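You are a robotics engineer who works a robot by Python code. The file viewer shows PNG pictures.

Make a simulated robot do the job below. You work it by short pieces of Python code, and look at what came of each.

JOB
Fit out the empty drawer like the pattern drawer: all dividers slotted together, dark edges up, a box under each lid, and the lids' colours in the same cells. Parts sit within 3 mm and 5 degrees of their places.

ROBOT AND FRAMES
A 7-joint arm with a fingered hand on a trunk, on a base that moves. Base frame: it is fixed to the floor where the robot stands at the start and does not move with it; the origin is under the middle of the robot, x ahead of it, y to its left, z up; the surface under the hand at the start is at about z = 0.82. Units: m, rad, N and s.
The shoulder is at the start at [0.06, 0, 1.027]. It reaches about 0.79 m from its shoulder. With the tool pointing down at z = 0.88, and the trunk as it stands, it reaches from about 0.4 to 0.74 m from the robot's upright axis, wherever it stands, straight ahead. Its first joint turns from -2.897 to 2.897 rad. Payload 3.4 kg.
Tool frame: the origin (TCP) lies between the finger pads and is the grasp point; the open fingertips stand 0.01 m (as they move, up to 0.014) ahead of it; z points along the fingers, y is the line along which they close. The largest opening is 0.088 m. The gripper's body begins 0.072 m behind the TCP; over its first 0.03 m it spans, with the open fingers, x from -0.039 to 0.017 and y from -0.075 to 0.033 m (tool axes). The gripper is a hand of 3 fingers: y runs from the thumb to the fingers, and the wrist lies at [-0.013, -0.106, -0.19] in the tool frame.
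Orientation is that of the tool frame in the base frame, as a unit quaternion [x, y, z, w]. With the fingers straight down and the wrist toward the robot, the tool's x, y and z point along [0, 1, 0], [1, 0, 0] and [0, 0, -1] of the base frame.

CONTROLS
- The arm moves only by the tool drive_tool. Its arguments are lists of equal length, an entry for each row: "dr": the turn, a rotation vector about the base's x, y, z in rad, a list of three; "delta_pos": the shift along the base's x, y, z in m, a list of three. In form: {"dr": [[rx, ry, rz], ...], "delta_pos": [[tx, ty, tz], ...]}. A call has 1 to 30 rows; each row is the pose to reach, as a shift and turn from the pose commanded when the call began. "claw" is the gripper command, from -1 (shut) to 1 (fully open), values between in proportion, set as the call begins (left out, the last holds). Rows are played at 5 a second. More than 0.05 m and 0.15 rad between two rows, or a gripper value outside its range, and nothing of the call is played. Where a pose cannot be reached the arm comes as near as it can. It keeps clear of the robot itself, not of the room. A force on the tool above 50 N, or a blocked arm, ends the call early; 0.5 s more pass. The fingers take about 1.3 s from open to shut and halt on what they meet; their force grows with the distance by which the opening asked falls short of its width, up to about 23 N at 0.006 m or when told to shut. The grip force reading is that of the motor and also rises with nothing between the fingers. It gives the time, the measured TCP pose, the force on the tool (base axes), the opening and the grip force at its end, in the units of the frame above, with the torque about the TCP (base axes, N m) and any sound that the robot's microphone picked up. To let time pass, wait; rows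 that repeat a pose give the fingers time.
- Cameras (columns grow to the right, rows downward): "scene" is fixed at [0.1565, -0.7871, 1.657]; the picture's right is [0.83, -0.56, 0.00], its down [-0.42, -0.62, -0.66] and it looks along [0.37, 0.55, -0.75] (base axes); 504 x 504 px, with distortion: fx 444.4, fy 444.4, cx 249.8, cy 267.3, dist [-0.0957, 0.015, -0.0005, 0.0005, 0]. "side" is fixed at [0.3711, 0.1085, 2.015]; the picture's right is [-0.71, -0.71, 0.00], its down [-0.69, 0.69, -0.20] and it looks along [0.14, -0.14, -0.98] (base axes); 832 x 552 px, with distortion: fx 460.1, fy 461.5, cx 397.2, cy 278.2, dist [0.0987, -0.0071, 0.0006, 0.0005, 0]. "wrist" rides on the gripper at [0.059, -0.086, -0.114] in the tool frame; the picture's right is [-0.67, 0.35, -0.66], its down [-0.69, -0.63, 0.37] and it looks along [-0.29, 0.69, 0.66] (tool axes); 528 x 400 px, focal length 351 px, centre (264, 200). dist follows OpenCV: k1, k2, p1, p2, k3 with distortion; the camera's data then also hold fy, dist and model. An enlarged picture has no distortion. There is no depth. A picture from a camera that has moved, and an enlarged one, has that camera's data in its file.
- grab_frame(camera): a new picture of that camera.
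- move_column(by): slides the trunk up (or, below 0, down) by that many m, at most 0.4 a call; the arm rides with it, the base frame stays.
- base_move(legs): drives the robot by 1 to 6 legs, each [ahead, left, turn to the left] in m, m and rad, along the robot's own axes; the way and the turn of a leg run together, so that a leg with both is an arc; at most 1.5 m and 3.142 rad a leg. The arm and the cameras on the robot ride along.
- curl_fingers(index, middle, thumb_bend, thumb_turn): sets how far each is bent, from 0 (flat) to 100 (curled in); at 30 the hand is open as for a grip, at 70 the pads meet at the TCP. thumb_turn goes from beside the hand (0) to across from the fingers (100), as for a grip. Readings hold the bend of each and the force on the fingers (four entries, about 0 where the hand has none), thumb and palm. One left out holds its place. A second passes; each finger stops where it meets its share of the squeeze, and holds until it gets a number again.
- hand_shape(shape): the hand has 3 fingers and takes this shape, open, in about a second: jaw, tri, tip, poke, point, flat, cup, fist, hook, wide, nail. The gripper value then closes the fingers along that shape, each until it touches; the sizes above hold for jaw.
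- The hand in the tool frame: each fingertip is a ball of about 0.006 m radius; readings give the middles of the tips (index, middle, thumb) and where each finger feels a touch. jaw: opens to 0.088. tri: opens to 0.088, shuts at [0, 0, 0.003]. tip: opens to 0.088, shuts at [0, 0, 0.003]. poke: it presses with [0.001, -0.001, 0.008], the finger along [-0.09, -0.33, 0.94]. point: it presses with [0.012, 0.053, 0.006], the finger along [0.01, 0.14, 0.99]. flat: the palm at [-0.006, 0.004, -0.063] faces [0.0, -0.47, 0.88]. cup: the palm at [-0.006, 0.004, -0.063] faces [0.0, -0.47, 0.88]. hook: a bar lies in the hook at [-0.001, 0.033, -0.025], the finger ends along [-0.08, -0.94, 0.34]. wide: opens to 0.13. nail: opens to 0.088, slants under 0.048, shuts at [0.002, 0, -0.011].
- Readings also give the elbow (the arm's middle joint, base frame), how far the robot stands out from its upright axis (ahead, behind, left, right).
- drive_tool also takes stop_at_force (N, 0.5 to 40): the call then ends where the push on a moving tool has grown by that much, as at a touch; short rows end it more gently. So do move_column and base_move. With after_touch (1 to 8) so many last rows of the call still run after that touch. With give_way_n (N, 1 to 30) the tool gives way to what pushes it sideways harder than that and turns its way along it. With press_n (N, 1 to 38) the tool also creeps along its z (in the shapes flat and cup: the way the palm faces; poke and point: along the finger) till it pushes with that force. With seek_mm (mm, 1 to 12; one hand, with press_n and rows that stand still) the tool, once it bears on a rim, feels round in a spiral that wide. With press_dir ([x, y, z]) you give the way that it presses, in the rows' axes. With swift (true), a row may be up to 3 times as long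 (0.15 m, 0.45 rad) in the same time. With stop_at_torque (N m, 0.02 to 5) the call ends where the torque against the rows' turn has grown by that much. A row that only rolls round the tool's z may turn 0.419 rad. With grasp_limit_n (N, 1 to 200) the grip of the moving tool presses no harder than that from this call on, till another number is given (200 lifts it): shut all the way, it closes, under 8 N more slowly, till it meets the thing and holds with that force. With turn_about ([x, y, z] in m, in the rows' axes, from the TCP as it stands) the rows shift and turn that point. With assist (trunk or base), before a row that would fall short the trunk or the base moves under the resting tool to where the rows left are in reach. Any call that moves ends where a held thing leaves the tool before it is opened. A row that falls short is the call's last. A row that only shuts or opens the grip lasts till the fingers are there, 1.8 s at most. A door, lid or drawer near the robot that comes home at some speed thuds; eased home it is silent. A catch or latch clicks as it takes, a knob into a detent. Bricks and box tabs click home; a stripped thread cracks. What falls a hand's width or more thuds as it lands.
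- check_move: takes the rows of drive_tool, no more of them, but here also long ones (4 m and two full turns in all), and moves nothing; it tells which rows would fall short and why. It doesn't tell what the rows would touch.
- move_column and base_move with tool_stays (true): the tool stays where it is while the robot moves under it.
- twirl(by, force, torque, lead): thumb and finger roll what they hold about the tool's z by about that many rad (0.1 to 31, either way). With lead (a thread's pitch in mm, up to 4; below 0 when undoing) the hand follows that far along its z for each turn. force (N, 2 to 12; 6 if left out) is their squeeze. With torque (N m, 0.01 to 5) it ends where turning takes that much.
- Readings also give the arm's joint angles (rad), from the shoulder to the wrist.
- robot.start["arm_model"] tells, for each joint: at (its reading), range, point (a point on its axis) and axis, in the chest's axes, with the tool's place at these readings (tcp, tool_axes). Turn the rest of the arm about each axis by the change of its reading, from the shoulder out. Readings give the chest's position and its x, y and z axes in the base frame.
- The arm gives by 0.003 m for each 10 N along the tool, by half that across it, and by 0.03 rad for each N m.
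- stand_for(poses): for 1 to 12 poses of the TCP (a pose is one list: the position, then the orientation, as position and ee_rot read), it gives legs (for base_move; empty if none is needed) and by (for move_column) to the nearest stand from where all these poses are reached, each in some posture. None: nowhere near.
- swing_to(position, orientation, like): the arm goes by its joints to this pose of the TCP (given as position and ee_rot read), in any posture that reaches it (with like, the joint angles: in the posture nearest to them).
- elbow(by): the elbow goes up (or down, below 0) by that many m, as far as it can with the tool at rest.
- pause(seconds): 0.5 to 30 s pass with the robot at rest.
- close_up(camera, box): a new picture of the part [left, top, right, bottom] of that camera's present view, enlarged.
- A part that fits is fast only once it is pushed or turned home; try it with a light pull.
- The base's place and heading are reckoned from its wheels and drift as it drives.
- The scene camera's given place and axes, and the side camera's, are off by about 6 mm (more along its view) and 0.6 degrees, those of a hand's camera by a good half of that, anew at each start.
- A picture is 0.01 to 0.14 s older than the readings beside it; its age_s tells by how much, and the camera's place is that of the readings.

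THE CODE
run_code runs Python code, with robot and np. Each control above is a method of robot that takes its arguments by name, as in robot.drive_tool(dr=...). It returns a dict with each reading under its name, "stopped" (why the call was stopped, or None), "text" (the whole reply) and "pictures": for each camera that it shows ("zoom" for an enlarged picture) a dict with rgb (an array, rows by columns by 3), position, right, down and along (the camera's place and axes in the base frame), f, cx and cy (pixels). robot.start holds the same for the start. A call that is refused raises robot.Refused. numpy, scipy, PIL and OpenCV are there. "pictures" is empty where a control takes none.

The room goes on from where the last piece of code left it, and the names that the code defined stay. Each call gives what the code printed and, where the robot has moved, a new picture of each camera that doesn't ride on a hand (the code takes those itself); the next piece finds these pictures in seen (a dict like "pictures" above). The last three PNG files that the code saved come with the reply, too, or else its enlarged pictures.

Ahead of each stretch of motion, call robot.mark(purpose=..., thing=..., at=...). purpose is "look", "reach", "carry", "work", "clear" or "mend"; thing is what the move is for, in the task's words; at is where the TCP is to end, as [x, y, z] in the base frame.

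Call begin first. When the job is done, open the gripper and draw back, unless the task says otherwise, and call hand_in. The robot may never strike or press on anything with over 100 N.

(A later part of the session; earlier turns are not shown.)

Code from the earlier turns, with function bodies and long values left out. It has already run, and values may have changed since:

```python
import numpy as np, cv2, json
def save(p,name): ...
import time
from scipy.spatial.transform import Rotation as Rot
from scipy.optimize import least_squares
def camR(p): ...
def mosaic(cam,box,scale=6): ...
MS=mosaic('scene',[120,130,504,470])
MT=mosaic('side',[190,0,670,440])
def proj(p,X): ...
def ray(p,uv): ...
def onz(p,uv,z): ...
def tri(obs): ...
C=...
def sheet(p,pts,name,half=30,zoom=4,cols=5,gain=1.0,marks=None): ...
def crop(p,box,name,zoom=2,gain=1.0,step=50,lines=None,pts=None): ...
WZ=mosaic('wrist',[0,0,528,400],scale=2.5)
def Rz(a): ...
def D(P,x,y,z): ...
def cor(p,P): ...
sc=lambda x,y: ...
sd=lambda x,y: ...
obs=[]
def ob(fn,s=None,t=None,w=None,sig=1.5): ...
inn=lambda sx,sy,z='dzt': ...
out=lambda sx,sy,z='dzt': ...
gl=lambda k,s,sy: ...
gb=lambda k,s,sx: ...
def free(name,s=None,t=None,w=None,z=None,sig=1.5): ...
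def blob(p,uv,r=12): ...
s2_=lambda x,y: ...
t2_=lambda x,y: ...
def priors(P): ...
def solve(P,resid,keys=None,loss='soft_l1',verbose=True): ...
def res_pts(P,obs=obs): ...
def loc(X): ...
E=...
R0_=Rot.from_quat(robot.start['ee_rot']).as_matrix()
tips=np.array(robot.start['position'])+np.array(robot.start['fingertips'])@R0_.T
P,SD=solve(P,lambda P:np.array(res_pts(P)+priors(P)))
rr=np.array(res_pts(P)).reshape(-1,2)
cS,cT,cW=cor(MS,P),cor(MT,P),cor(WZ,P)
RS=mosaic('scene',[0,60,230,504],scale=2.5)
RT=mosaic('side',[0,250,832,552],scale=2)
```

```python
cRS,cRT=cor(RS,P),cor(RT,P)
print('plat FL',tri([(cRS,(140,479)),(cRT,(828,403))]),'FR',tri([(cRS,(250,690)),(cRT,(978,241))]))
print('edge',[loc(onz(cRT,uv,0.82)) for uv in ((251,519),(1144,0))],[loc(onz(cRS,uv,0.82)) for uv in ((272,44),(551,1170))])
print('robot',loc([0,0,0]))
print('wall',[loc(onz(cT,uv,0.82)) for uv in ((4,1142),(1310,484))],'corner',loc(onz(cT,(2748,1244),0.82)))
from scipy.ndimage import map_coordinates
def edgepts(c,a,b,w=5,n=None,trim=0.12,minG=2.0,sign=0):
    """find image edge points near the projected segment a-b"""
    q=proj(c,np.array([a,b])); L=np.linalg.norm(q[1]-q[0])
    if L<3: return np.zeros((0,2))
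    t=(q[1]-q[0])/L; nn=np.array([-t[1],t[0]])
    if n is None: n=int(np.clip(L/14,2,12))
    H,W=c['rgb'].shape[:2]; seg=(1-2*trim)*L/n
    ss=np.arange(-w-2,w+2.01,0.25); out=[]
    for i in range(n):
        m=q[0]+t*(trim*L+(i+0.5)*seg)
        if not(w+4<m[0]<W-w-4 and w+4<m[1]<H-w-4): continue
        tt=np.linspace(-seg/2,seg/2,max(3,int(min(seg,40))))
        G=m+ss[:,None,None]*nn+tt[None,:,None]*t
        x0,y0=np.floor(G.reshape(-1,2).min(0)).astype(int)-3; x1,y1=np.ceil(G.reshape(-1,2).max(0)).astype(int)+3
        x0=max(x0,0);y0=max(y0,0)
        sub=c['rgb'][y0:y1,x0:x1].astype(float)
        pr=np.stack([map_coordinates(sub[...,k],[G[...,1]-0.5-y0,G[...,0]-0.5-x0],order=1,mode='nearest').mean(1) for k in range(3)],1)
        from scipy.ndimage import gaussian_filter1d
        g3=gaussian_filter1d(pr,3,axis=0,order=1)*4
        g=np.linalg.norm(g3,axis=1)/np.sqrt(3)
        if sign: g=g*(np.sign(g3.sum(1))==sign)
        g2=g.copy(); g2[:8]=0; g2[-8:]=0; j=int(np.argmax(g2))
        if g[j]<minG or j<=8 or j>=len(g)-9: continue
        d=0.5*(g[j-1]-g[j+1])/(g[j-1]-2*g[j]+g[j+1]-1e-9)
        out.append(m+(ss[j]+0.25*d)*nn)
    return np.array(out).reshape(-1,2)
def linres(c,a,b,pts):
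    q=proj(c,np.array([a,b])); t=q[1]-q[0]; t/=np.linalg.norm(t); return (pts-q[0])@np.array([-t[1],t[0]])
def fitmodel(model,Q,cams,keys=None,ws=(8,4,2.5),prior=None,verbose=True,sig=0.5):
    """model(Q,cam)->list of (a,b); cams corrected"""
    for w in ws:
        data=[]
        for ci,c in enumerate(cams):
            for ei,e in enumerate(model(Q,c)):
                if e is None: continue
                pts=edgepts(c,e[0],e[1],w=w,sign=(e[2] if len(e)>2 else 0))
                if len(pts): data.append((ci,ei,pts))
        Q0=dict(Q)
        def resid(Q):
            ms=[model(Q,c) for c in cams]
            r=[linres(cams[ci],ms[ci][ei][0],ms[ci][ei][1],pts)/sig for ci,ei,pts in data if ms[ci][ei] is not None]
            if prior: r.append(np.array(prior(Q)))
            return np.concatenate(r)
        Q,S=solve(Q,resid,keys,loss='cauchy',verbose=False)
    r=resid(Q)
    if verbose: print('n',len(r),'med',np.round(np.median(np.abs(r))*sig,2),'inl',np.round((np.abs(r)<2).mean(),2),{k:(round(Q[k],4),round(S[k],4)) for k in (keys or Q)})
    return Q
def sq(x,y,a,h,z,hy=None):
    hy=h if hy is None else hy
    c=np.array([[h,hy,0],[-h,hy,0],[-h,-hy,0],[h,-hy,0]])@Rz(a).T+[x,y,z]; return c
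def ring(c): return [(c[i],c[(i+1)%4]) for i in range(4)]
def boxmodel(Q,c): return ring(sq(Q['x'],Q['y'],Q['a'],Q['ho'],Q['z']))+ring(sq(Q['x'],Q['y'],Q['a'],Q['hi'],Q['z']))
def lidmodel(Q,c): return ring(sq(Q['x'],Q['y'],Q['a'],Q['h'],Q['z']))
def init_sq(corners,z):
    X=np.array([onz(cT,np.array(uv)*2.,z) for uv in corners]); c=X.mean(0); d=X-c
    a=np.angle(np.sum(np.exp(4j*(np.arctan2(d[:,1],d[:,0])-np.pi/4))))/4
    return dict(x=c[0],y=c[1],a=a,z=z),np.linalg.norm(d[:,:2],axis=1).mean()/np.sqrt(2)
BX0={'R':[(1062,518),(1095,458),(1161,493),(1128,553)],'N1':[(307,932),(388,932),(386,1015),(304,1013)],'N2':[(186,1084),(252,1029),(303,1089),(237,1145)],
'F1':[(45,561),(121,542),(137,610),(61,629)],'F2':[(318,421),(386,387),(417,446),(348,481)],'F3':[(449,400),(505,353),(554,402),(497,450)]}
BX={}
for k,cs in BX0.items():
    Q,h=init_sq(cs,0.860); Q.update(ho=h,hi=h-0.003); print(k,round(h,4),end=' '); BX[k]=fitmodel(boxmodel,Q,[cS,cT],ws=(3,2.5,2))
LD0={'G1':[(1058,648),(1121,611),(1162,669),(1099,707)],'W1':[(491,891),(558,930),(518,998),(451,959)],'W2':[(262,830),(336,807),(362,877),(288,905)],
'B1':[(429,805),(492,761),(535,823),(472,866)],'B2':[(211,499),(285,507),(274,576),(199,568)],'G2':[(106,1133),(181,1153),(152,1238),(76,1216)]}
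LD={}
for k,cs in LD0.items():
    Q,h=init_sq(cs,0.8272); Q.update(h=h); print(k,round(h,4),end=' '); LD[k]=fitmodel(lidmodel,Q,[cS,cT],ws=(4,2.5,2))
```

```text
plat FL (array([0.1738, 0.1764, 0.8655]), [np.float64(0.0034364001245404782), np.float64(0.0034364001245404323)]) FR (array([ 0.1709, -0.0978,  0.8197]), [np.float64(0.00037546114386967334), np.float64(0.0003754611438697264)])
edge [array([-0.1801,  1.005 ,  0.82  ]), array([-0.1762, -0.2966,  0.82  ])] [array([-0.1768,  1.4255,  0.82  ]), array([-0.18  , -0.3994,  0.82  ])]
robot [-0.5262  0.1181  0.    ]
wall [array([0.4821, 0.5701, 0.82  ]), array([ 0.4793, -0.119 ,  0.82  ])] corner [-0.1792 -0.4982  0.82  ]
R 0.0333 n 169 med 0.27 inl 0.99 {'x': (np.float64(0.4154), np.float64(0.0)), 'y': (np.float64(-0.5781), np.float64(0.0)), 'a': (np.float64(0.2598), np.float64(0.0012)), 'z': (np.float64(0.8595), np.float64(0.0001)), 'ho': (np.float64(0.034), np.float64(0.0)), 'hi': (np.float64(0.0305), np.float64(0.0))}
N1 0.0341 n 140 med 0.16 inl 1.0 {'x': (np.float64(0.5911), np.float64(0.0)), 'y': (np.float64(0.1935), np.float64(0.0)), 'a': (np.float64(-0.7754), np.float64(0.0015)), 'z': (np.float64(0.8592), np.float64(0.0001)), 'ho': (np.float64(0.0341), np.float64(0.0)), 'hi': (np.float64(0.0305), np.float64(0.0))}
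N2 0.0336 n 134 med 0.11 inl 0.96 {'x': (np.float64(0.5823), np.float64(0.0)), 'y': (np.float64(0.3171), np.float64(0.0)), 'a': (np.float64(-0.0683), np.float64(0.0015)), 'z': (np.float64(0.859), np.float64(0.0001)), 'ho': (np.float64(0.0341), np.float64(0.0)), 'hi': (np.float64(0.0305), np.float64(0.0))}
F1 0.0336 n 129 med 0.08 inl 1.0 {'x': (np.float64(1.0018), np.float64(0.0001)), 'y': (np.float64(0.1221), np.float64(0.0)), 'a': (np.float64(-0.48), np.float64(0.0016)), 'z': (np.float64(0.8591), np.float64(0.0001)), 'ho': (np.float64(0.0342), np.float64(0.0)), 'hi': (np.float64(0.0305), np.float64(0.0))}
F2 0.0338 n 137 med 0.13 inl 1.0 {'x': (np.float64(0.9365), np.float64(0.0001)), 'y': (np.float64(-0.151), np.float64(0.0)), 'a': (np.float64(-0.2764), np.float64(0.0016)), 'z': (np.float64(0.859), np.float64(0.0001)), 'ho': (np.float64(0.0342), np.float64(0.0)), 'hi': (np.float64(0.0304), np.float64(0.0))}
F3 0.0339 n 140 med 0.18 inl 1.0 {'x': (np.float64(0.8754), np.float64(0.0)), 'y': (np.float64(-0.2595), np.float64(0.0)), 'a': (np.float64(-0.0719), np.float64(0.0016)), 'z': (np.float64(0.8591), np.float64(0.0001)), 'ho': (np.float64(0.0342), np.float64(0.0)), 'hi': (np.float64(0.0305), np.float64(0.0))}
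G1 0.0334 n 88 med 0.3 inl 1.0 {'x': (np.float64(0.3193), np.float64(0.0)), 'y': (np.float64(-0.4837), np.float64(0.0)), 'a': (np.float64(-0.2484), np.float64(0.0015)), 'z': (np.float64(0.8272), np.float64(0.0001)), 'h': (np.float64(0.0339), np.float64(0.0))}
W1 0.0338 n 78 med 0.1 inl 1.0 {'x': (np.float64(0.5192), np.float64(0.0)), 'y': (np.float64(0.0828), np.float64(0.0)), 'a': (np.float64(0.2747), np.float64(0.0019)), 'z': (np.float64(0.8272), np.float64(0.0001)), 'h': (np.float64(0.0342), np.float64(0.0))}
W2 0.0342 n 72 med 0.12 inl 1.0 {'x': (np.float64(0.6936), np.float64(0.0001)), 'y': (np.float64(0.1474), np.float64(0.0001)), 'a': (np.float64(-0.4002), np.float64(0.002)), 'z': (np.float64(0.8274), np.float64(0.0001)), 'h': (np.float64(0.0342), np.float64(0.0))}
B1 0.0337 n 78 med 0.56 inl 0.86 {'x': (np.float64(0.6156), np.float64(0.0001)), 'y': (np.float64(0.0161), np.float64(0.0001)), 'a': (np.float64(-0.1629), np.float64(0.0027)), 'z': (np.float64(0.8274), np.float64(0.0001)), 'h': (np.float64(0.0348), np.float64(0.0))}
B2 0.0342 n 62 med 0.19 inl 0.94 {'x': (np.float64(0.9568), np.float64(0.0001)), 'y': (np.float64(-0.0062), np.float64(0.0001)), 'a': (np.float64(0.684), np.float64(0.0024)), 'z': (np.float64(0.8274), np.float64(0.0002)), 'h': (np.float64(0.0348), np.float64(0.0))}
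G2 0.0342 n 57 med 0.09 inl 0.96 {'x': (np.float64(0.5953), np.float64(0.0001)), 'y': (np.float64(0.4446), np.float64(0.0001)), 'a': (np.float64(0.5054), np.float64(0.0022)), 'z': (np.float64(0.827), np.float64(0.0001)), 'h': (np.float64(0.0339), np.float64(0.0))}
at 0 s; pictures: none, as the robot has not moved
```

```python
def W(x,y,z): return D(P,x,y,z)
def drawermodel(Q,c):
    E=[]; hx,hy,wt,z=Q['Dx']/2,Q['Dy']/2,Q['wt'],Q['dzt']; g=Q['gw']/2; p=Q['pitch']; gd=Q['gd']
    f=lambda x,y,zz=z:D(Q,x,y,zz)
    ys=[Q['y1']-k*p for k in range(3)]
    pos=loc(c['position'])
    for sx in (1,-1):
        b=[hy]+[v for y in ys for v in (y+g,y-g)]+[-hy]
        for i in range(0,8,2): E.append((f(sx*hx,b[i]),f(sx*hx,b[i+1])))
        for y in ys:
            for s in (1,-1):
                E.append((f(sx*hx,y+s*g),f(sx*(hx+gd),y+s*g)))
                if sx==1: E.append((f(hx,y+s*g),f(hx,y+s*g,z-0.05)))
            E.append((f(sx*(hx+gd),y+g),f(sx*(hx+gd),y-g)))
    for sy,xs in ((1,[p/2,-p/2]),(-1,[p,p/2,0,-p/2,-p])):
        b=[hx]+[v for x in xs for v in (x+g,x-g)]+[-hx]
        for i in range(0,len(b),2): E.append((f(b[i],sy*hy),f(b[i+1],sy*hy)))
        for x in xs:
            for s in (1,-1):
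                E.append((f(x+s*g,sy*hy),f(x+s*g,sy*(hy+gd))))
                if sy*(sy*hy-pos[1])>0.05: E.append((f(x+s*g,sy*hy),f(x+s*g,sy*hy,z-0.05)))
            E.append((f(x+g,sy*(hy+gd)),f(x-g,sy*(hy+gd))))
        E.append((f(-hx,sy*(hy+wt)),f(hx+wt,sy*(hy+wt))))
    E.append((f(hx+wt,hy+wt),f(hx+wt,-hy-wt)))
    return E
dk=['dx','dy','dpsi','Dx','Dy','wt','dzt','pitch','gw','gd','y1']
Pd=fitmodel(drawermodel,dict(P),[cS,cT],keys=dk,ws=(3,2.5))
crop(cS,(1000,380,1240,620),'a.png',zoom=5,gain=1.6,step=20)
crop(cT,(640,1080,940,1380),'b.png',zoom=4,gain=1.5,step=20)
crop(cS,(1380,620,1980,1300),'c.png',zoom=2,gain=1.5)
```

```text
n 615 med 0.15 inl 1.0 {'dx': (np.float64(0.4764), np.float64(0.0)), 'dy': (np.float64(-0.2526), np.float64(0.0)), 'dpsi': (np.float64(-0.2669), np.float64(0.0001)), 'Dx': (np.float64(0.2223), np.float64(0.0)), 'Dy': (np.float64(0.3385), np.float64(0.0)), 'wt': (np.float64(0.0118), np.float64(0.0)), 'dzt': (np.float64(0.8966), np.float64(0.0)), 'pitch': (np.float64(0.0761), np.float64(0.0)), 'gw': (np.float64(0.0068), np.float64(0.0)), 'gd': (np.float64(0.0069), np.float64(0.0)), 'y1': (np.float64(0.0961), np.float64(0.0))}
at 0 s; pictures: a.png, b.png, c.png
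```

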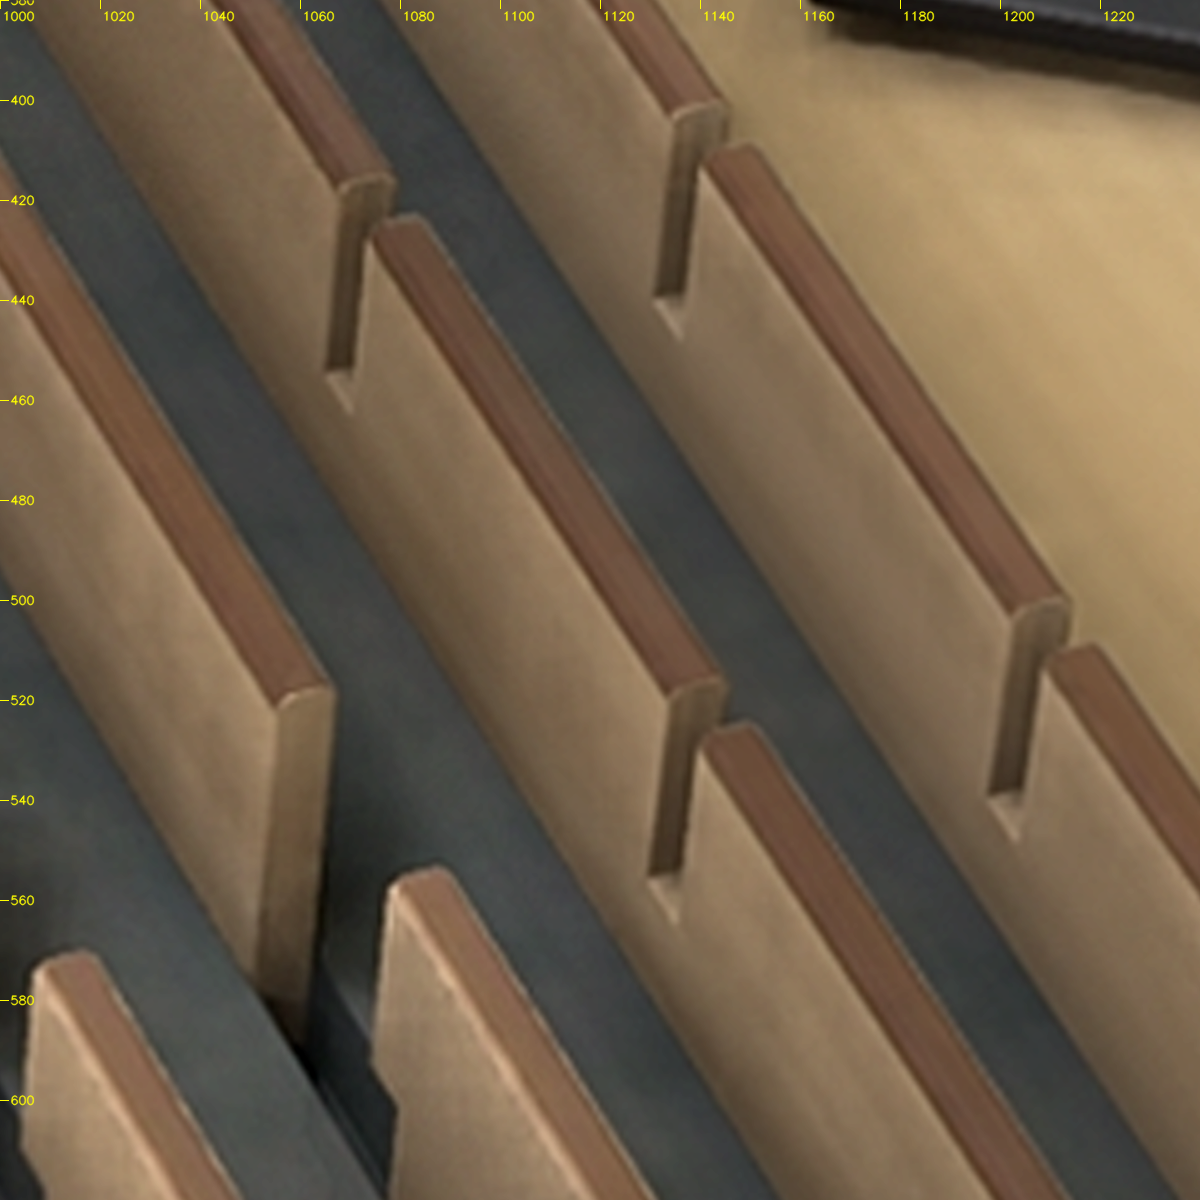

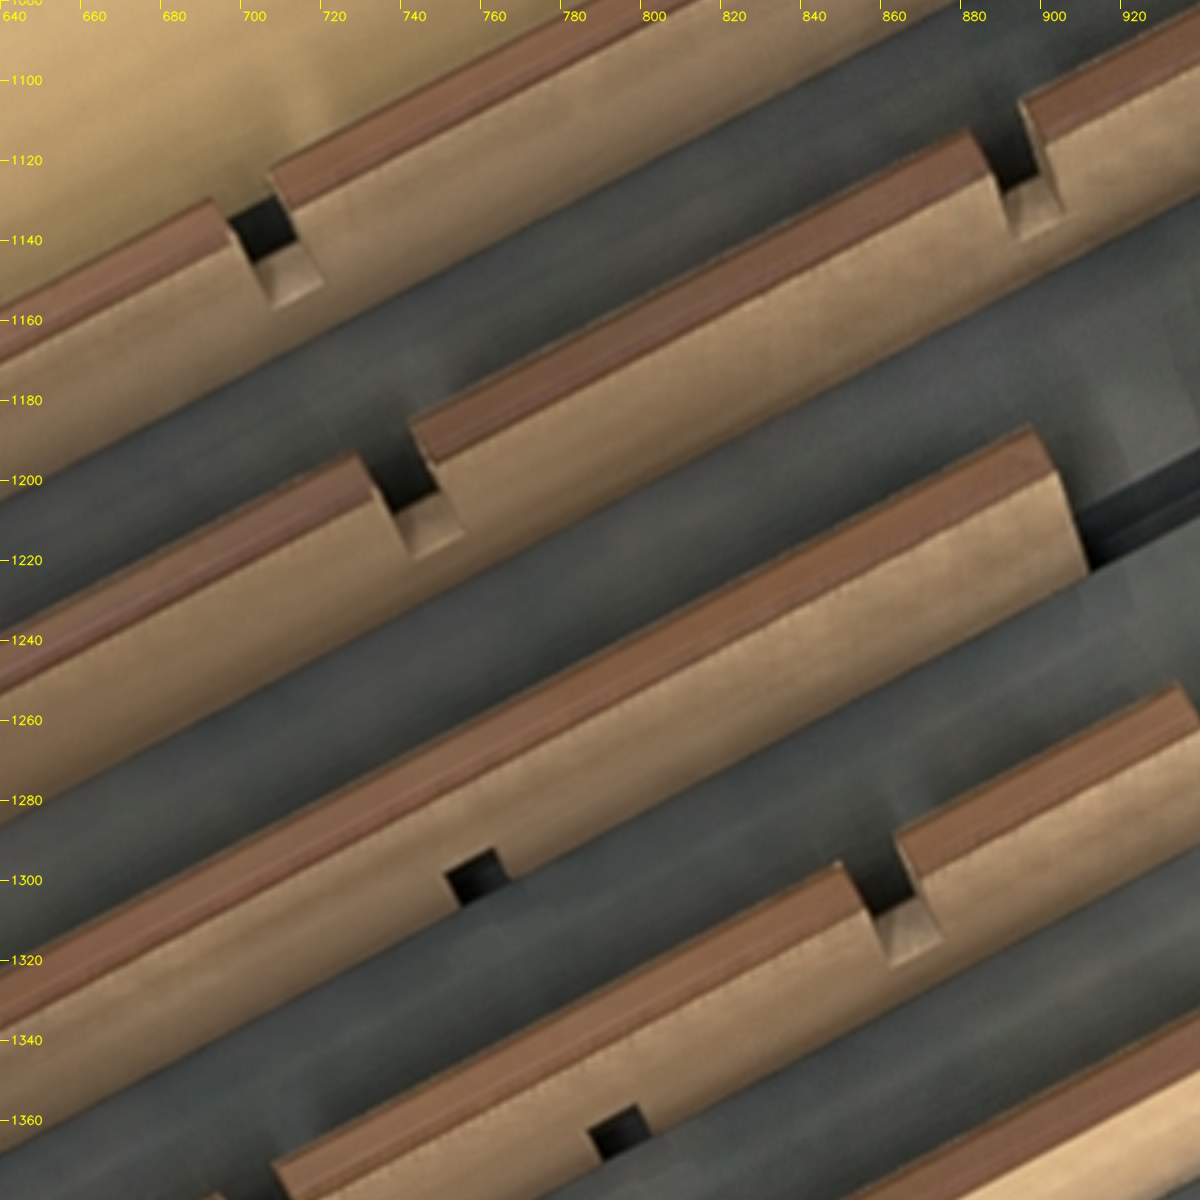

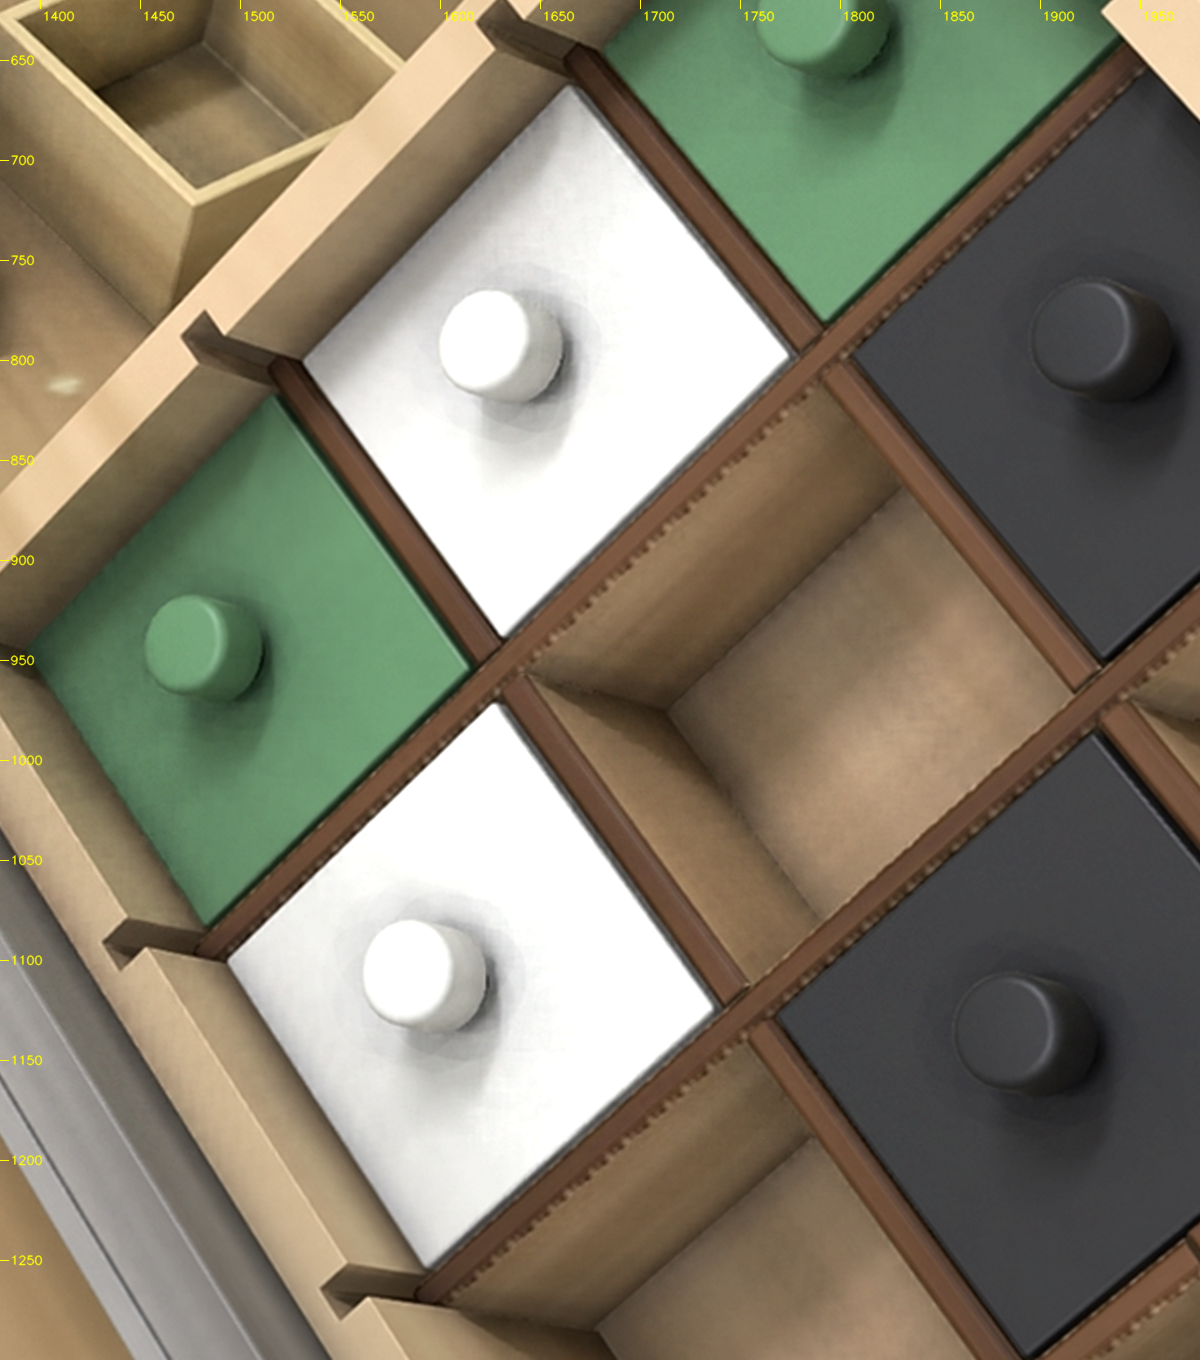

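```python
for k in dk: P[k]=Pd[k]
def onplane(c,uv,axis,val):
    o,d=ray(c,uv); o=loc(o); d=Rz(-P['dpsi'])@d; return o+d*(val-o[axis])/d[axis]
E3={k:[loc(tri([(cS,s2_(*a)),(cT,t2_(*b))])[0]) for a,b in e] for k,e in E.items()}
for k,v in E3.items(): print(k,v)
a5=lambda x,y:(1000+x/5,380+y/5); b4=lambda x,y:(640+x/4,1080+y/4)
ye=E3['C3'][1][1]-0.0005
print('end face',[onplane(cS,a5(*uv),1,ye) for uv in ((275,712),(256,975),(335,692),(322,945))])
xf=E3['LB'][0][0]-0.0025
print('LB notch',[onplane(cT,b4(*uv),0,xf) for uv in ((377,494),(413,561),(466,534),(437,466),(993,180),(1020,240),(1068,212),(1045,146))])
print('LB notch S',[onplane(cS,a5(*uv),0,xf) for uv in ((667,703),(648,876),(677,922),(700,745))])
xf=E3['C3'][0][0]-0.0025
print('C3 notch',[onplane(cT,b4(*uv),0,xf) for uv in ((444,875),(494,848))])
xf=E3['S3'][0][0]-0.0025
print('S3 tab',[onplane(cS,a5(*uv),0,xf) for uv in ((388,888),(372,1062),(398,1105),(390,1180))])
print('rack groove floor',[onplane(cS,s2_(*uv),1,loc(np.array([P['rk2x'],P['rk2y'],0]))[1]) for uv in ((641,1312),(687,1300),(686,1339),(717,1332),(718,1295),(639,1361))])
crop(cS,(260,490,780,680),'a.png',zoom=2.7,gain=1.2,step=20)
crop(cS,(540,1660,860,1960),'b.png',zoom=3,gain=1.4,step=20)
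RS2=robot.close_up(camera='scene',box=[0,225,150,375])['pictures']['zoom']; RS2['cam']='scene'; cRS2=cor(RS2,P)
crop(cRS2,(0,0,504,504),'c.png',zoom=2,gain=2)
```

```text
LA [array([0.3078, 0.4425, 0.8683]), array([0.3077, 0.0983, 0.8684])]
LB [array([0.2741, 0.4424, 0.8688]), array([0.274 , 0.0982, 0.8682])]
C3 [array([0.2401, 0.4564, 0.8685]), array([0.2399, 0.2283, 0.8685])]
CN [array([0.2065, 0.4565, 0.8684]), array([0.2062, 0.2287, 0.868 ])]
C1 [array([0.172 , 0.4563, 0.8686]), array([0.1722, 0.2288, 0.8682])]
S3 [array([0.2404, 0.2019, 0.8688]), array([0.2402, 0.0831, 0.8691])]
S2 [array([0.2063, 0.2018, 0.8688]), array([0.2063, 0.0833, 0.8688])]
S1 [array([0.1726, 0.2019, 0.8686]), array([0.1724, 0.0829, 0.8689])]
end face [array([0.2368, 0.2278, 0.8674]), array([0.2373, 0.2278, 0.8356]), array([0.2426, 0.2278, 0.8681]), array([0.2437, 0.2278, 0.8374])]
LB notch [array([0.2716, 0.294 , 0.8671]), array([0.2716, 0.2937, 0.8453]), array([0.2716, 0.2871, 0.845 ]), array([0.2716, 0.2867, 0.8662]), array([0.2716, 0.2177, 0.8645]), array([0.2716, 0.2168, 0.8455]), array([0.2716, 0.2106, 0.8462]), array([0.2716, 0.211 , 0.8662])]
LB notch S [array([0.2716, 0.2191, 0.8657]), array([0.2716, 0.2188, 0.8452]), array([0.2716, 0.2122, 0.8452]), array([0.2716, 0.212 , 0.8666])]
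C3 notch [array([0.2376, 0.3077, 0.845 ]), array([0.2376, 0.3014, 0.8451])]
S3 tab [array([0.2379, 0.204 , 0.866 ]), array([0.2379, 0.2037, 0.8454]), array([0.2379, 0.1977, 0.8453]), array([0.2379, 0.1978, 0.8361])]
rack groove floor [array([0.158 , 0.0706, 0.8361]), array([0.1683, 0.0706, 0.8361]), array([0.1689, 0.0706, 0.8236]), array([0.176 , 0.0706, 0.8233]), array([0.1754, 0.0706, 0.8351]), array([0.1585, 0.0706, 0.8205])]
at 0 s; pictures: a.png, b.png, c.png
```

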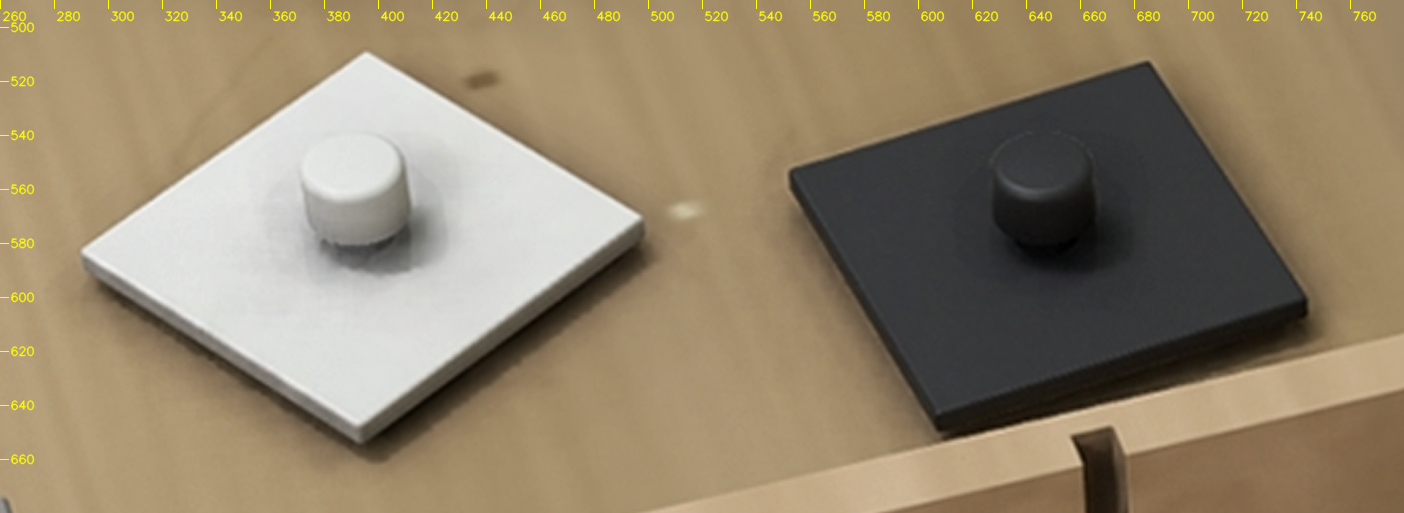

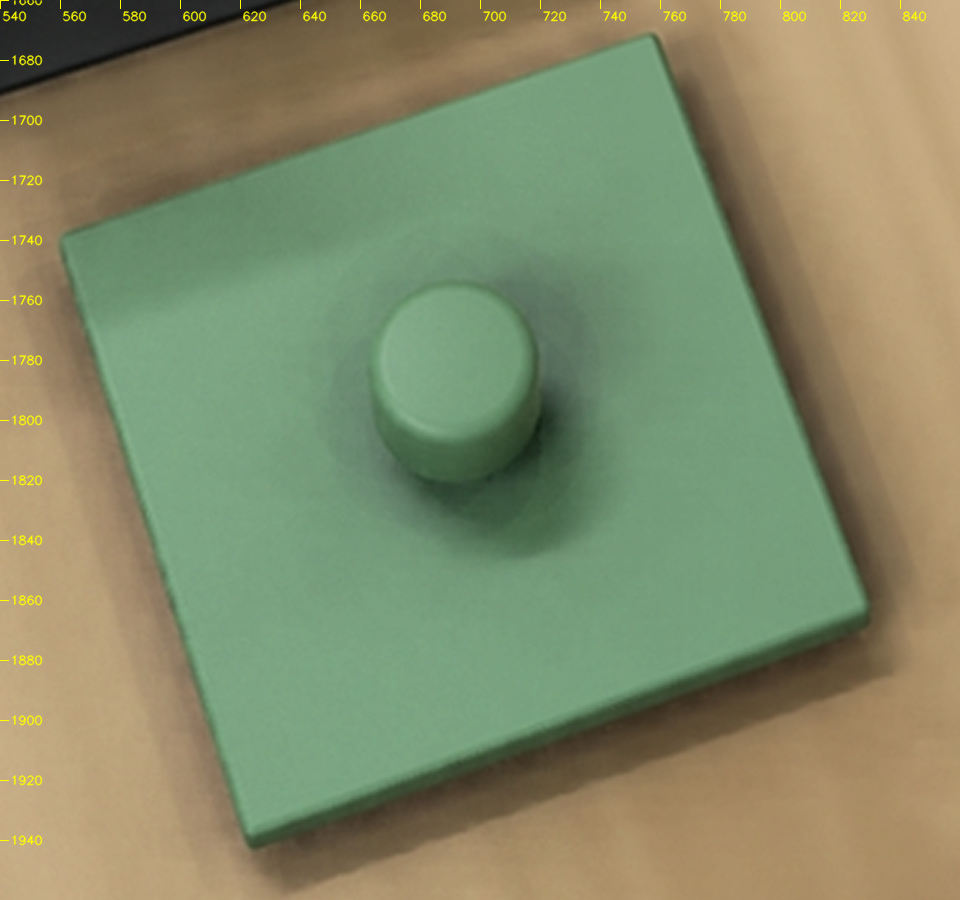

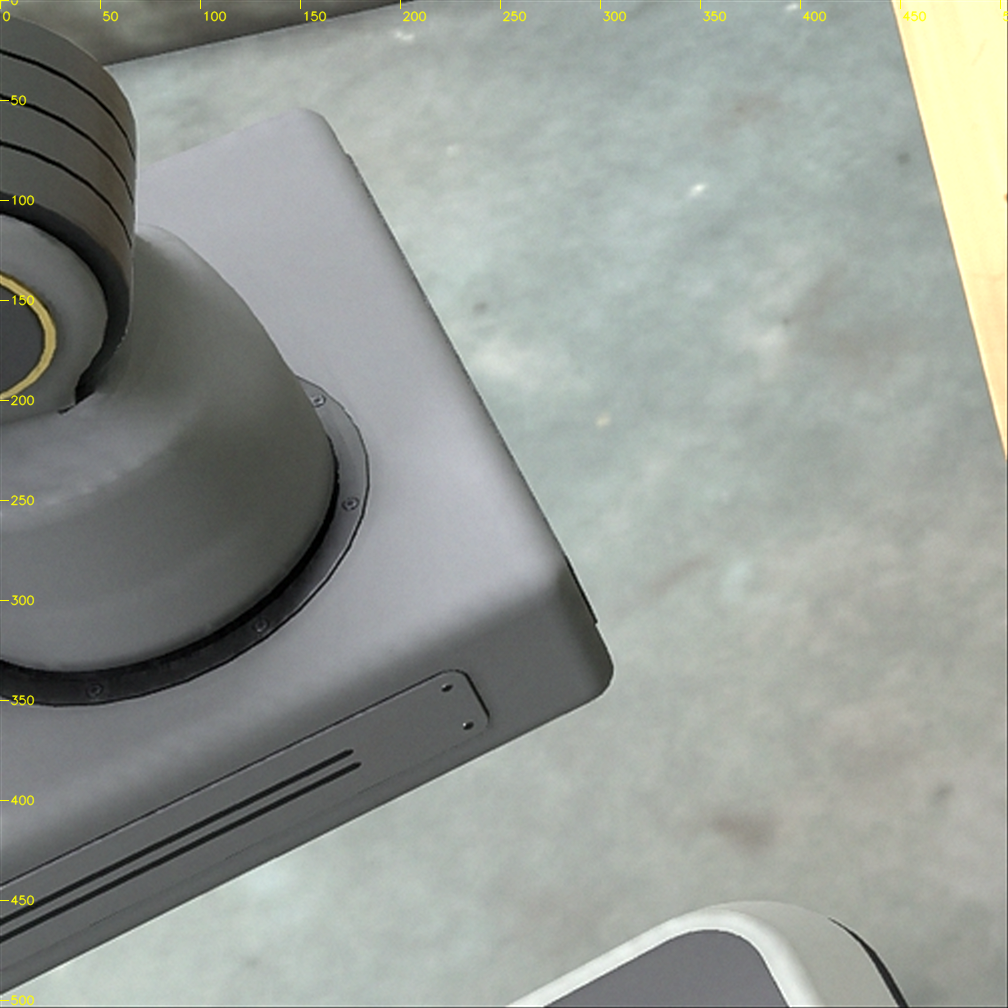

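```python
def onw(c,uv,axis,val):
    o,d=ray(c,uv); return o+d*(val-o[axis])/d[axis]
for z in (0.865,0.874): print(z,[onz(cRS2,uv,z) for uv in ((274,290),(160,57))],[onz(cRT,uv,z) for uv in ((826,403),(978,241),(1052,325),(945,540))])
for y in (-0.11,-0.12,-0.13): print(y,[onw(cRS2,uv,1,y) for uv in ((274,295),(298,350),(0,496),(0,420))])
# knob
for nm,s,t in (('G1',(540+455/3,1660+358/3),(2232,1308)),('W1',(260+353/2.7,490+163/2.7),(1006,1886))): print(nm,tri([(cS,s),(cT,t)]),LD[nm])
print('knob dia',(541-371)/3*np.linalg.norm(cS['position']-[0.319,-0.484,0.84])/cS['f']*np.dot(ray(cS,(690,1780))[1],cS['R'][2]))
am=robot.start['arm_model']; AP=np.array(am['point']); AA=np.array(am['axis']); AA/=np.linalg.norm(AA,axis=1)[:,None]; AQ=np.array(am['at']); AR=np.array(am['range'])
T0=np.eye(4); T0[:3,3]=am['tcp']; T0[:3,:3]=np.array(am['tool_axes']).T
def fk(q,full=False):
    T=np.eye(4); pts=[]
    for i in range(7):
        pts.append(T[:3,:3]@AP[i]+T[:3,3])
        M=np.eye(4); M[:3,:3]=Rot.from_rotvec(AA[i]*(q[i]-AQ[i])).as_matrix(); M[:3,3]=AP[i]-M[:3,:3]@AP[i]; T=T@M
    return (T@T0,np.array(pts)) if full else T@T0
def Rtool(yaw,pitch=0.,roll=0.):
    """yaw = heading of the tool's y axis in the base frame"""
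    return Rz(yaw)@np.array([[0,1,0],[1,0,0],[0,0,-1.]])@Rot.from_euler('xy',[pitch,roll]).as_matrix()
print(fk(robot.start['joint angles']))
def quat(R): return Rot.from_matrix(R).as_quat()
st=robot.start
def chk(targets,st=None):
    st=st or S
    p0=np.array(st['position']); R0=Rot.from_quat(st['ee_rot']).as_matrix()
    return robot.check_move(dr=[Rot.from_matrix(R@R0.T).as_rotvec().tolist() for p,R in targets],delta_pos=[(np.array(p)-p0).tolist() for p,R in targets])
S=robot.start
for x in (0.36,0.32,0.28,0.25):
    print(x,chk([([x,0,0.80],Rtool(0))])['text'])
print(chk([([0.735,0,0.77],Rtool(0))])['text'])
```

```text
0.865 [array([ 0.1662, -0.1001,  0.865 ]), array([0.1714, 0.1747, 0.865 ])] [array([0.1788, 0.1775, 0.865 ]), array([ 0.1786, -0.0901,  0.865 ]), array([ 0.0482, -0.0799,  0.865 ]), array([-0.0232,  0.1875,  0.865 ])]
0.874 [array([ 0.1661, -0.1079,  0.874 ]), array([0.1712, 0.1638, 0.874 ])] [array([0.1803, 0.177 , 0.874 ]), array([ 0.1801, -0.0886,  0.874 ]), array([ 0.0507, -0.0785,  0.874 ]), array([-0.0202,  0.1869,  0.874 ])]
-0.11 [array([ 0.1647, -0.11  ,  0.8717]), array([ 0.1628, -0.11  ,  0.8058]), array([-0.042 , -0.11  ,  0.8068]), array([-0.0131, -0.11  ,  0.8762])]
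-0.12 [array([ 0.1645, -0.12  ,  0.8833]), array([ 0.1627, -0.12  ,  0.8184]), array([-0.0391, -0.12  ,  0.8193]), array([-0.0106, -0.12  ,  0.8877])]
-0.13 [array([ 0.1644, -0.13  ,  0.8949]), array([ 0.1625, -0.13  ,  0.8309]), array([-0.0362, -0.13  ,  0.8318]), array([-0.0082, -0.13  ,  0.8992])]
G1 (array([ 0.3196, -0.4835,  0.8431]), [np.float64(2.7823753986571794e-05), np.float64(2.782375398661134e-05)]) {'x': np.float64(0.31928289718296193), 'y': np.float64(-0.48370448044734027), 'a': np.float64(-0.2484467953331586), 'z': np.float64(0.8272260878828851), 'h': np.float64(0.03394543885933595)}
W1 (array([0.5192, 0.0824, 0.8439]), [np.float64(0.0001644793800891541), np.float64(0.0001644793800890248)]) {'x': np.float64(0.5192315731780393), 'y': np.float64(0.08275079301608164), 'a': np.float64(0.2746744158769206), 'z': np.float64(0.8272277895721699), 'h': np.float64(0.03423186945537205)}
knob dia 0.0178623938328343
[[-0.0026  1.      0.0001  0.4057]
 [ 1.      0.0026 -0.0014 -0.0852]
 [-0.0014  0.0001 -1.      0.0991]
 [ 0.      0.      0.      1.    ]]
0.36 would fall short: row 1 (row 1: joint 4 at its end (1 is at the shoulder); short by 0.127 m and 0.0 rad; the last pose is in reach with the trunk moved by -0.2 m; with assist the robot looks for a place from which the rows are in reach)
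fingertips at the last pose, as now bent (base frame): [[0.41, 0.005, 0.798], [0.411, -0.009, 0.797], [0.311, 0.0, 0.799]]
0.32 would fall short: row 1 (row 1: joint 4 at its end (1 is at the shoulder); short by 0.162 m and 0.0 rad; the last pose is in reach with the trunk moved by -0.3 m; with assist the robot looks for a place from which the rows are in reach)
fingertips at the last pose, as now bent (base frame): [[0.37, 0.005, 0.798], [0.371, -0.009, 0.797], [0.271, 0.0, 0.799]]
0.28 would fall short: row 1 (row 1: joint 4 at its end (1 is at the shoulder); short by 0.19 m and 0.0 rad; the last pose is in reach with the trunk moved by -0.3 m; with assist the robot looks for a place from which the rows are in reach)
fingertips at the last pose, as now bent (base frame): [[0.33, 0.005, 0.798], [0.331, -0.009, 0.797], [0.231, 0.0, 0.799]]
0.25 would fall short: row 1 (row 1: joint 4 at its end (1 is at the shoulder); short by 0.208 m and 0.0 rad; the last pose is in reach with the trunk moved by -0.3 m; with assist the robot looks for a place from which the rows are in reach)
fingertips at the last pose, as now bent (base frame): [[0.3, 0.005, 0.798], [0.301, -0.009, 0.797], [0.201, 0.0, 0.799]]
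every row is in reach
fingertips at the last pose, as now bent (base frame): [[0.785, 0.005, 0.768], [0.786, -0.009, 0.767], [0.686, 0.0, 0.769]]
at 0 s; pictures: scene, side
```

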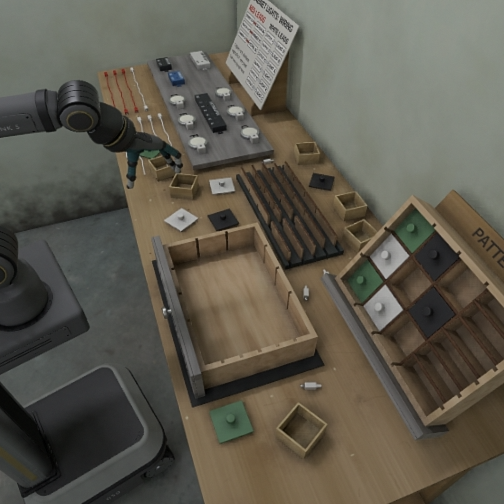

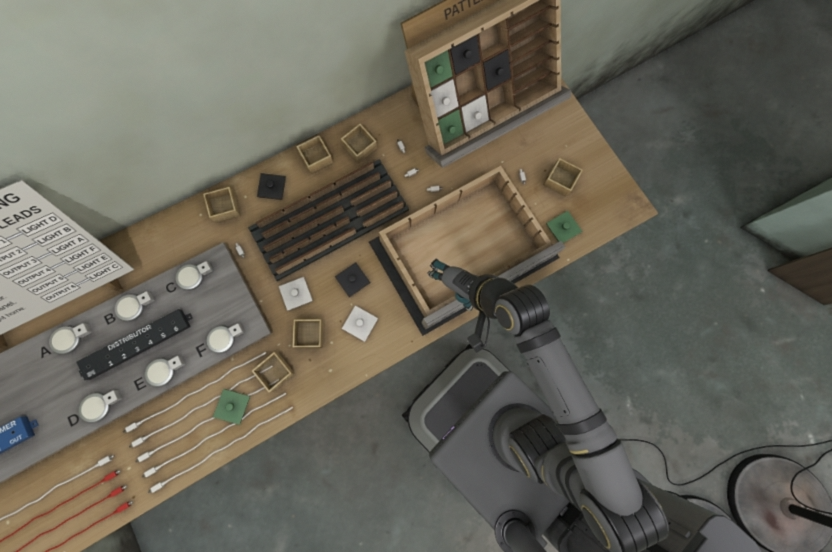

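```python
q=AQ.copy()
for q4 in (0.035,0.3,1.0,1.913,2.3,2.566):
    q[3]=q4; T,pts=fk(q,True); print(q4,np.linalg.norm(pts[5]-pts[1]))
def short(t):
    t=t['text'].split('\n')[0]
    return 'ok' if t.startswith('every') else t[18:110]
t0=time.time()
for z in (0.87,0.78):
  for yaw in (0,-1.57,1.57):
    for x in (0.30,0.34,0.38,0.42,0.46):
        print(z,yaw,x,short(chk([([0.45,0,1.0],Rtool(yaw)),([x,0,z+0.1],Rtool(yaw)),([x,0,z],Rtool(yaw))])))
print(time.time()-t0)
```

```text
0.035 0.5721090852677658
0.3 0.5748780446686291
1.0 0.5345057800717985
1.913 0.3873167413583259
2.3 0.29935356053498263
2.566 0.23284693752048818
0.87 0 0.3 row 2, 3 (row 2: joint 4 at its end (1 is at the shoulder); short by 0.049 m and 0.0 rad; th
0.87 0 0.34 row 2, 3 (row 2: joint 4 at its end (1 is at the shoulder); short by 0.013 m and 0.0 rad; th
0.87 0 0.38 row 3 (row 3: joint 4 at its end (1 is at the shoulder); short by 0.05 m and 0.0 rad; the la
0.87 0 0.42 ok
0.87 0 0.46 ok
0.87 -1.57 0.3 ok
0.87 -1.57 0.34 ok
0.87 -1.57 0.38 ok
0.87 -1.57 0.42 ok
0.87 -1.57 0.46 ok
0.87 1.57 0.3 ok
0.87 1.57 0.34 ok
0.87 1.57 0.38 ok
0.87 1.57 0.42 ok
0.87 1.57 0.46 ok
0.78 0 0.3 row 2, 3 (row 2: joint 4 at its end (1 is at the shoulder); short by 0.094 m and 0.0 rad; th
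0.78 0 0.34 row 2, 3 (row 2: joint 4 at its end (1 is at the shoulder); short by 0.06 m and 0.0 rad; the
0.78 0 0.38 row 2, 3 (row 2: joint 4 at its end (1 is at the shoulder); short by 0.018 m and 0.0 rad; th
0.78 0 0.42 ok
0.78 0 0.46 ok
0.78 -1.57 0.3 ok
0.78 -1.57 0.34 ok
0.78 -1.57 0.38 ok
0.78 -1.57 0.42 ok
0.78 -1.57 0.46 ok
0.78 1.57 0.3 ok
0.78 1.57 0.34 ok
0.78 1.57 0.38 ok
0.78 1.57 0.42 ok
0.78 1.57 0.46 ok
5.628880023956299
at 0 s; pictures: scene, side
```

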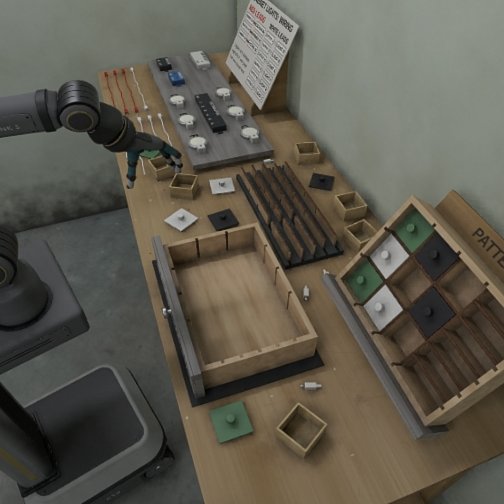

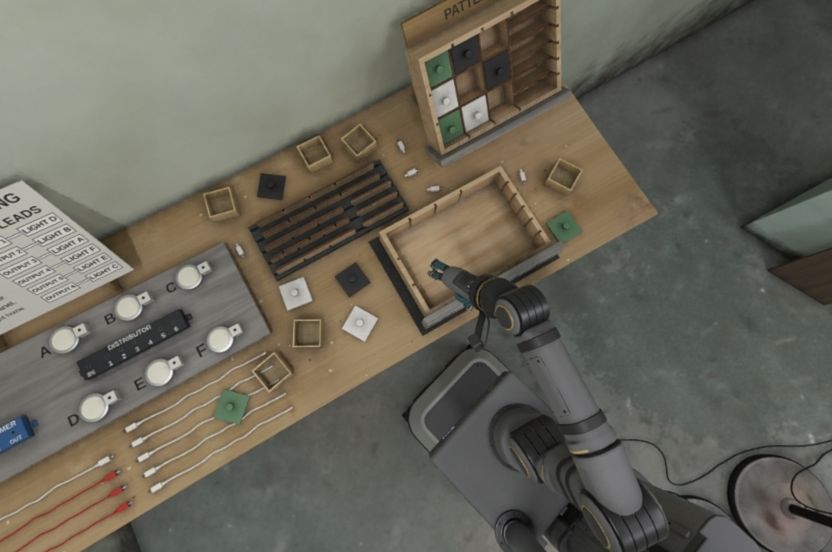

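```python
SH=dict(T=0.006,H=0.0455,nw=0.0067,strip=0.0012,rr=0.001,
        LL=0.3450,LC=0.2290,LS=0.1205,Ln=0.0961)
def divframe(Q):
    # pose in the drawer frame: origin top centre; axis y along the length, x across
    R=Rz(P['dpsi'])@Rz(Q['yaw'])@Rot.from_euler('xy',[Q['pitch'],Q['lean']]).as_matrix()
    return W(Q['x'],Q['y'],Q['z']),R
def divshape(kind,sh=None):
    sh=sh or SH; p=P['pitch']
    if kind=='L': return sh['LL'],[sh['Ln'],sh['Ln']-p,sh['Ln']-2*p],[]
    if kind=='C': return sh['LC'],[],[p/2,-p/2]
    if kind=='N': return sh['LC'],[p,0,-p],[p/2,-p/2]
    if kind=='S': return sh['LS'],[],[]
def divedges(Q,c,kind,sh=None,zmin=None):
    sh=sh or SH; o,R=divframe(Q); L,tn,bn=divshape(kind,sh); t=sh['T']/2; H=sh['H']; g=sh['nw']/2; r=sh['rr']
    v=R.T@(np.asarray(c['position'])-o); s=1 if v[0]>0 else -1
    f=lambda x,y,z:o+R@np.array([x,y,z])
    d=np.array([v[0],v[2]]); d/=np.linalg.norm(d); nrm=np.array([-s*d[1],abs(d[0])])
    far=np.array([-s*(t-r),-r])+r*nrm
    E=[]; b=[L/2]+[w for y in tn for w in (y+g,y-g)]+[-L/2]
    for i in range(0,len(b),2):
        E.append((f(far[0],b[i],far[1]),f(far[0],b[i+1],far[1])))
        E.append((f(s*t,b[i],-sh['strip']),f(s*t,b[i+1],-sh['strip'])))
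    lo=-H if zmin is None else max(-H,zmin-Q['z'])
    for i,y in enumerate(b):
        e=1 if i%2==0 else -1     # outward direction of this end face
        isend=i in (0,len(b)-1)
        zb=lo if isend and not(kind=='S' and i==0) else max(lo,-0.023)
        if zb<-0.006:
            E.append((f(s*t,y,-0.002),f(s*t,y,zb)))
            E.append((f(-s*t,y,-0.002),f(-s*t,y,zb)) if isend and e*(v[1]-y)>0.08 else None)
        else: E+= [None,None]
        E.append((f(-t,y,-0.0004),f(t,y,-0.0004)) if e*(v[1]-y)<0.02 else None)
    for y in bn:
        for e in (1,-1): E.append((f(s*t,y+e*g,-0.023),f(s*t,y+e*g,lo)) if lo<-0.027 else None)
        E.append((f(s*t,y+g,-0.023),f(s*t,y-g,-0.023)) if lo<-0.024 else None)
    b=[L/2-(0.006 if kind=='S' else 0)]+[w for y in bn for w in (y+g,y-g)]+[-L/2]
    for i in range(0,len(b),2): E.append((f(s*t,b[i],-H),f(s*t,b[i+1],-H)) if zmin is None else None)
    return E
KIND=dict(LA='L',LB='L',C3='C',C1='C',CN='N',S1='S',S2='S',S3='S')
DV={}
for k,(a,b) in E3.items():
    m=(a+b)/2; Q=dict(x=m[0],y=m[1]+(0.0008 if KIND[k]=='S' else 0),z=0.8685,yaw=0.,pitch=0.,lean=0.); Q.update(SH)
    lk={'L':['LL','Ln','nw'],'C':['LC','nw'],'N':['LC','nw'],'S':['LS']}[KIND[k]]
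    print(k,end=' ')
    DV[k]=fitmodel(lambda Q,c:divedges(Q,c,KIND[k],Q,zmin=0.838),Q,[cS,cT],keys=['x','y','z','yaw','pitch','lean','T','strip']+lk,ws=(3,2.5,2),verbose=False)
    print({kk:round(float(DV[k][kk]),4) for kk in ['x','y','z','yaw','pitch','lean','T','strip']+lk})
ls=[e[:2] for k in DV for e in divedges(DV[k],cS,KIND[k],DV[k],zmin=0.838) if e is not None]
crop(cS,(880,380,1380,880),'a.png',zoom=2.6,gain=1.4,lines=ls)
ls=[e[:2] for k in DV for e in divedges(DV[k],cT,KIND[k],DV[k],zmin=0.838) if e is not None]
crop(cT,(780,900,1300,1400),'b.png',zoom=2.6,gain=1.3,lines=ls)
```

```text
LA {'x': 0.3079, 'y': 0.2703, 'z': 0.8687, 'yaw': 0.0005, 'pitch': 0.0007, 'lean': -0.0136, 'T': 0.0057, 'strip': 0.0017, 'LL': 0.3454, 'Ln': 0.0962, 'nw': 0.0065}
LB {'x': 0.274, 'y': 0.2702, 'z': 0.8691, 'yaw': 0.0007, 'pitch': 0.0007, 'lean': -0.006, 'T': 0.0059, 'strip': 0.0022, 'LL': 0.3453, 'Ln': 0.0963, 'nw': 0.0065}
C3 {'x': 0.24, 'y': 0.3423, 'z': 0.8692, 'yaw': 0.0013, 'pitch': 0.0018, 'lean': 0.0, 'T': 0.0057, 'strip': 0.0026, 'LC': 0.229, 'nw': 0.0061}
CN {'x': 0.206, 'y': 0.3424, 'z': 0.8692, 'yaw': 0.0003, 'pitch': -0.0008, 'lean': -0.0007, 'T': 0.0057, 'strip': 0.0024, 'LC': 0.2293, 'nw': 0.0065}
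C1 {'x': 0.172, 'y': 0.3424, 'z': 0.869, 'yaw': 0.0006, 'pitch': -0.0005, 'lean': 0.0002, 'T': 0.0059, 'strip': 0.0021, 'LC': 0.229, 'nw': 0.0063}
S3 {'x': 0.2405, 'y': 0.1422, 'z': 0.8687, 'yaw': 0.0028, 'pitch': 0.0045, 'lean': 0.0153, 'T': 0.0055, 'strip': 0.0002, 'LS': 0.12}
S2 {'x': 0.2064, 'y': 0.1422, 'z': 0.8688, 'yaw': 0.0022, 'pitch': 0.0043, 'lean': 0.0136, 'T': 0.0056, 'strip': -0.0, 'LS': 0.1199}
S1 {'x': 0.1724, 'y': 0.1422, 'z': 0.8688, 'yaw': 0.0023, 'pitch': 0.005, 'lean': 0.0167, 'T': 0.0057, 'strip': -0.0002, 'LS': 0.1199}
at 0 s; pictures: a.png, b.png
```

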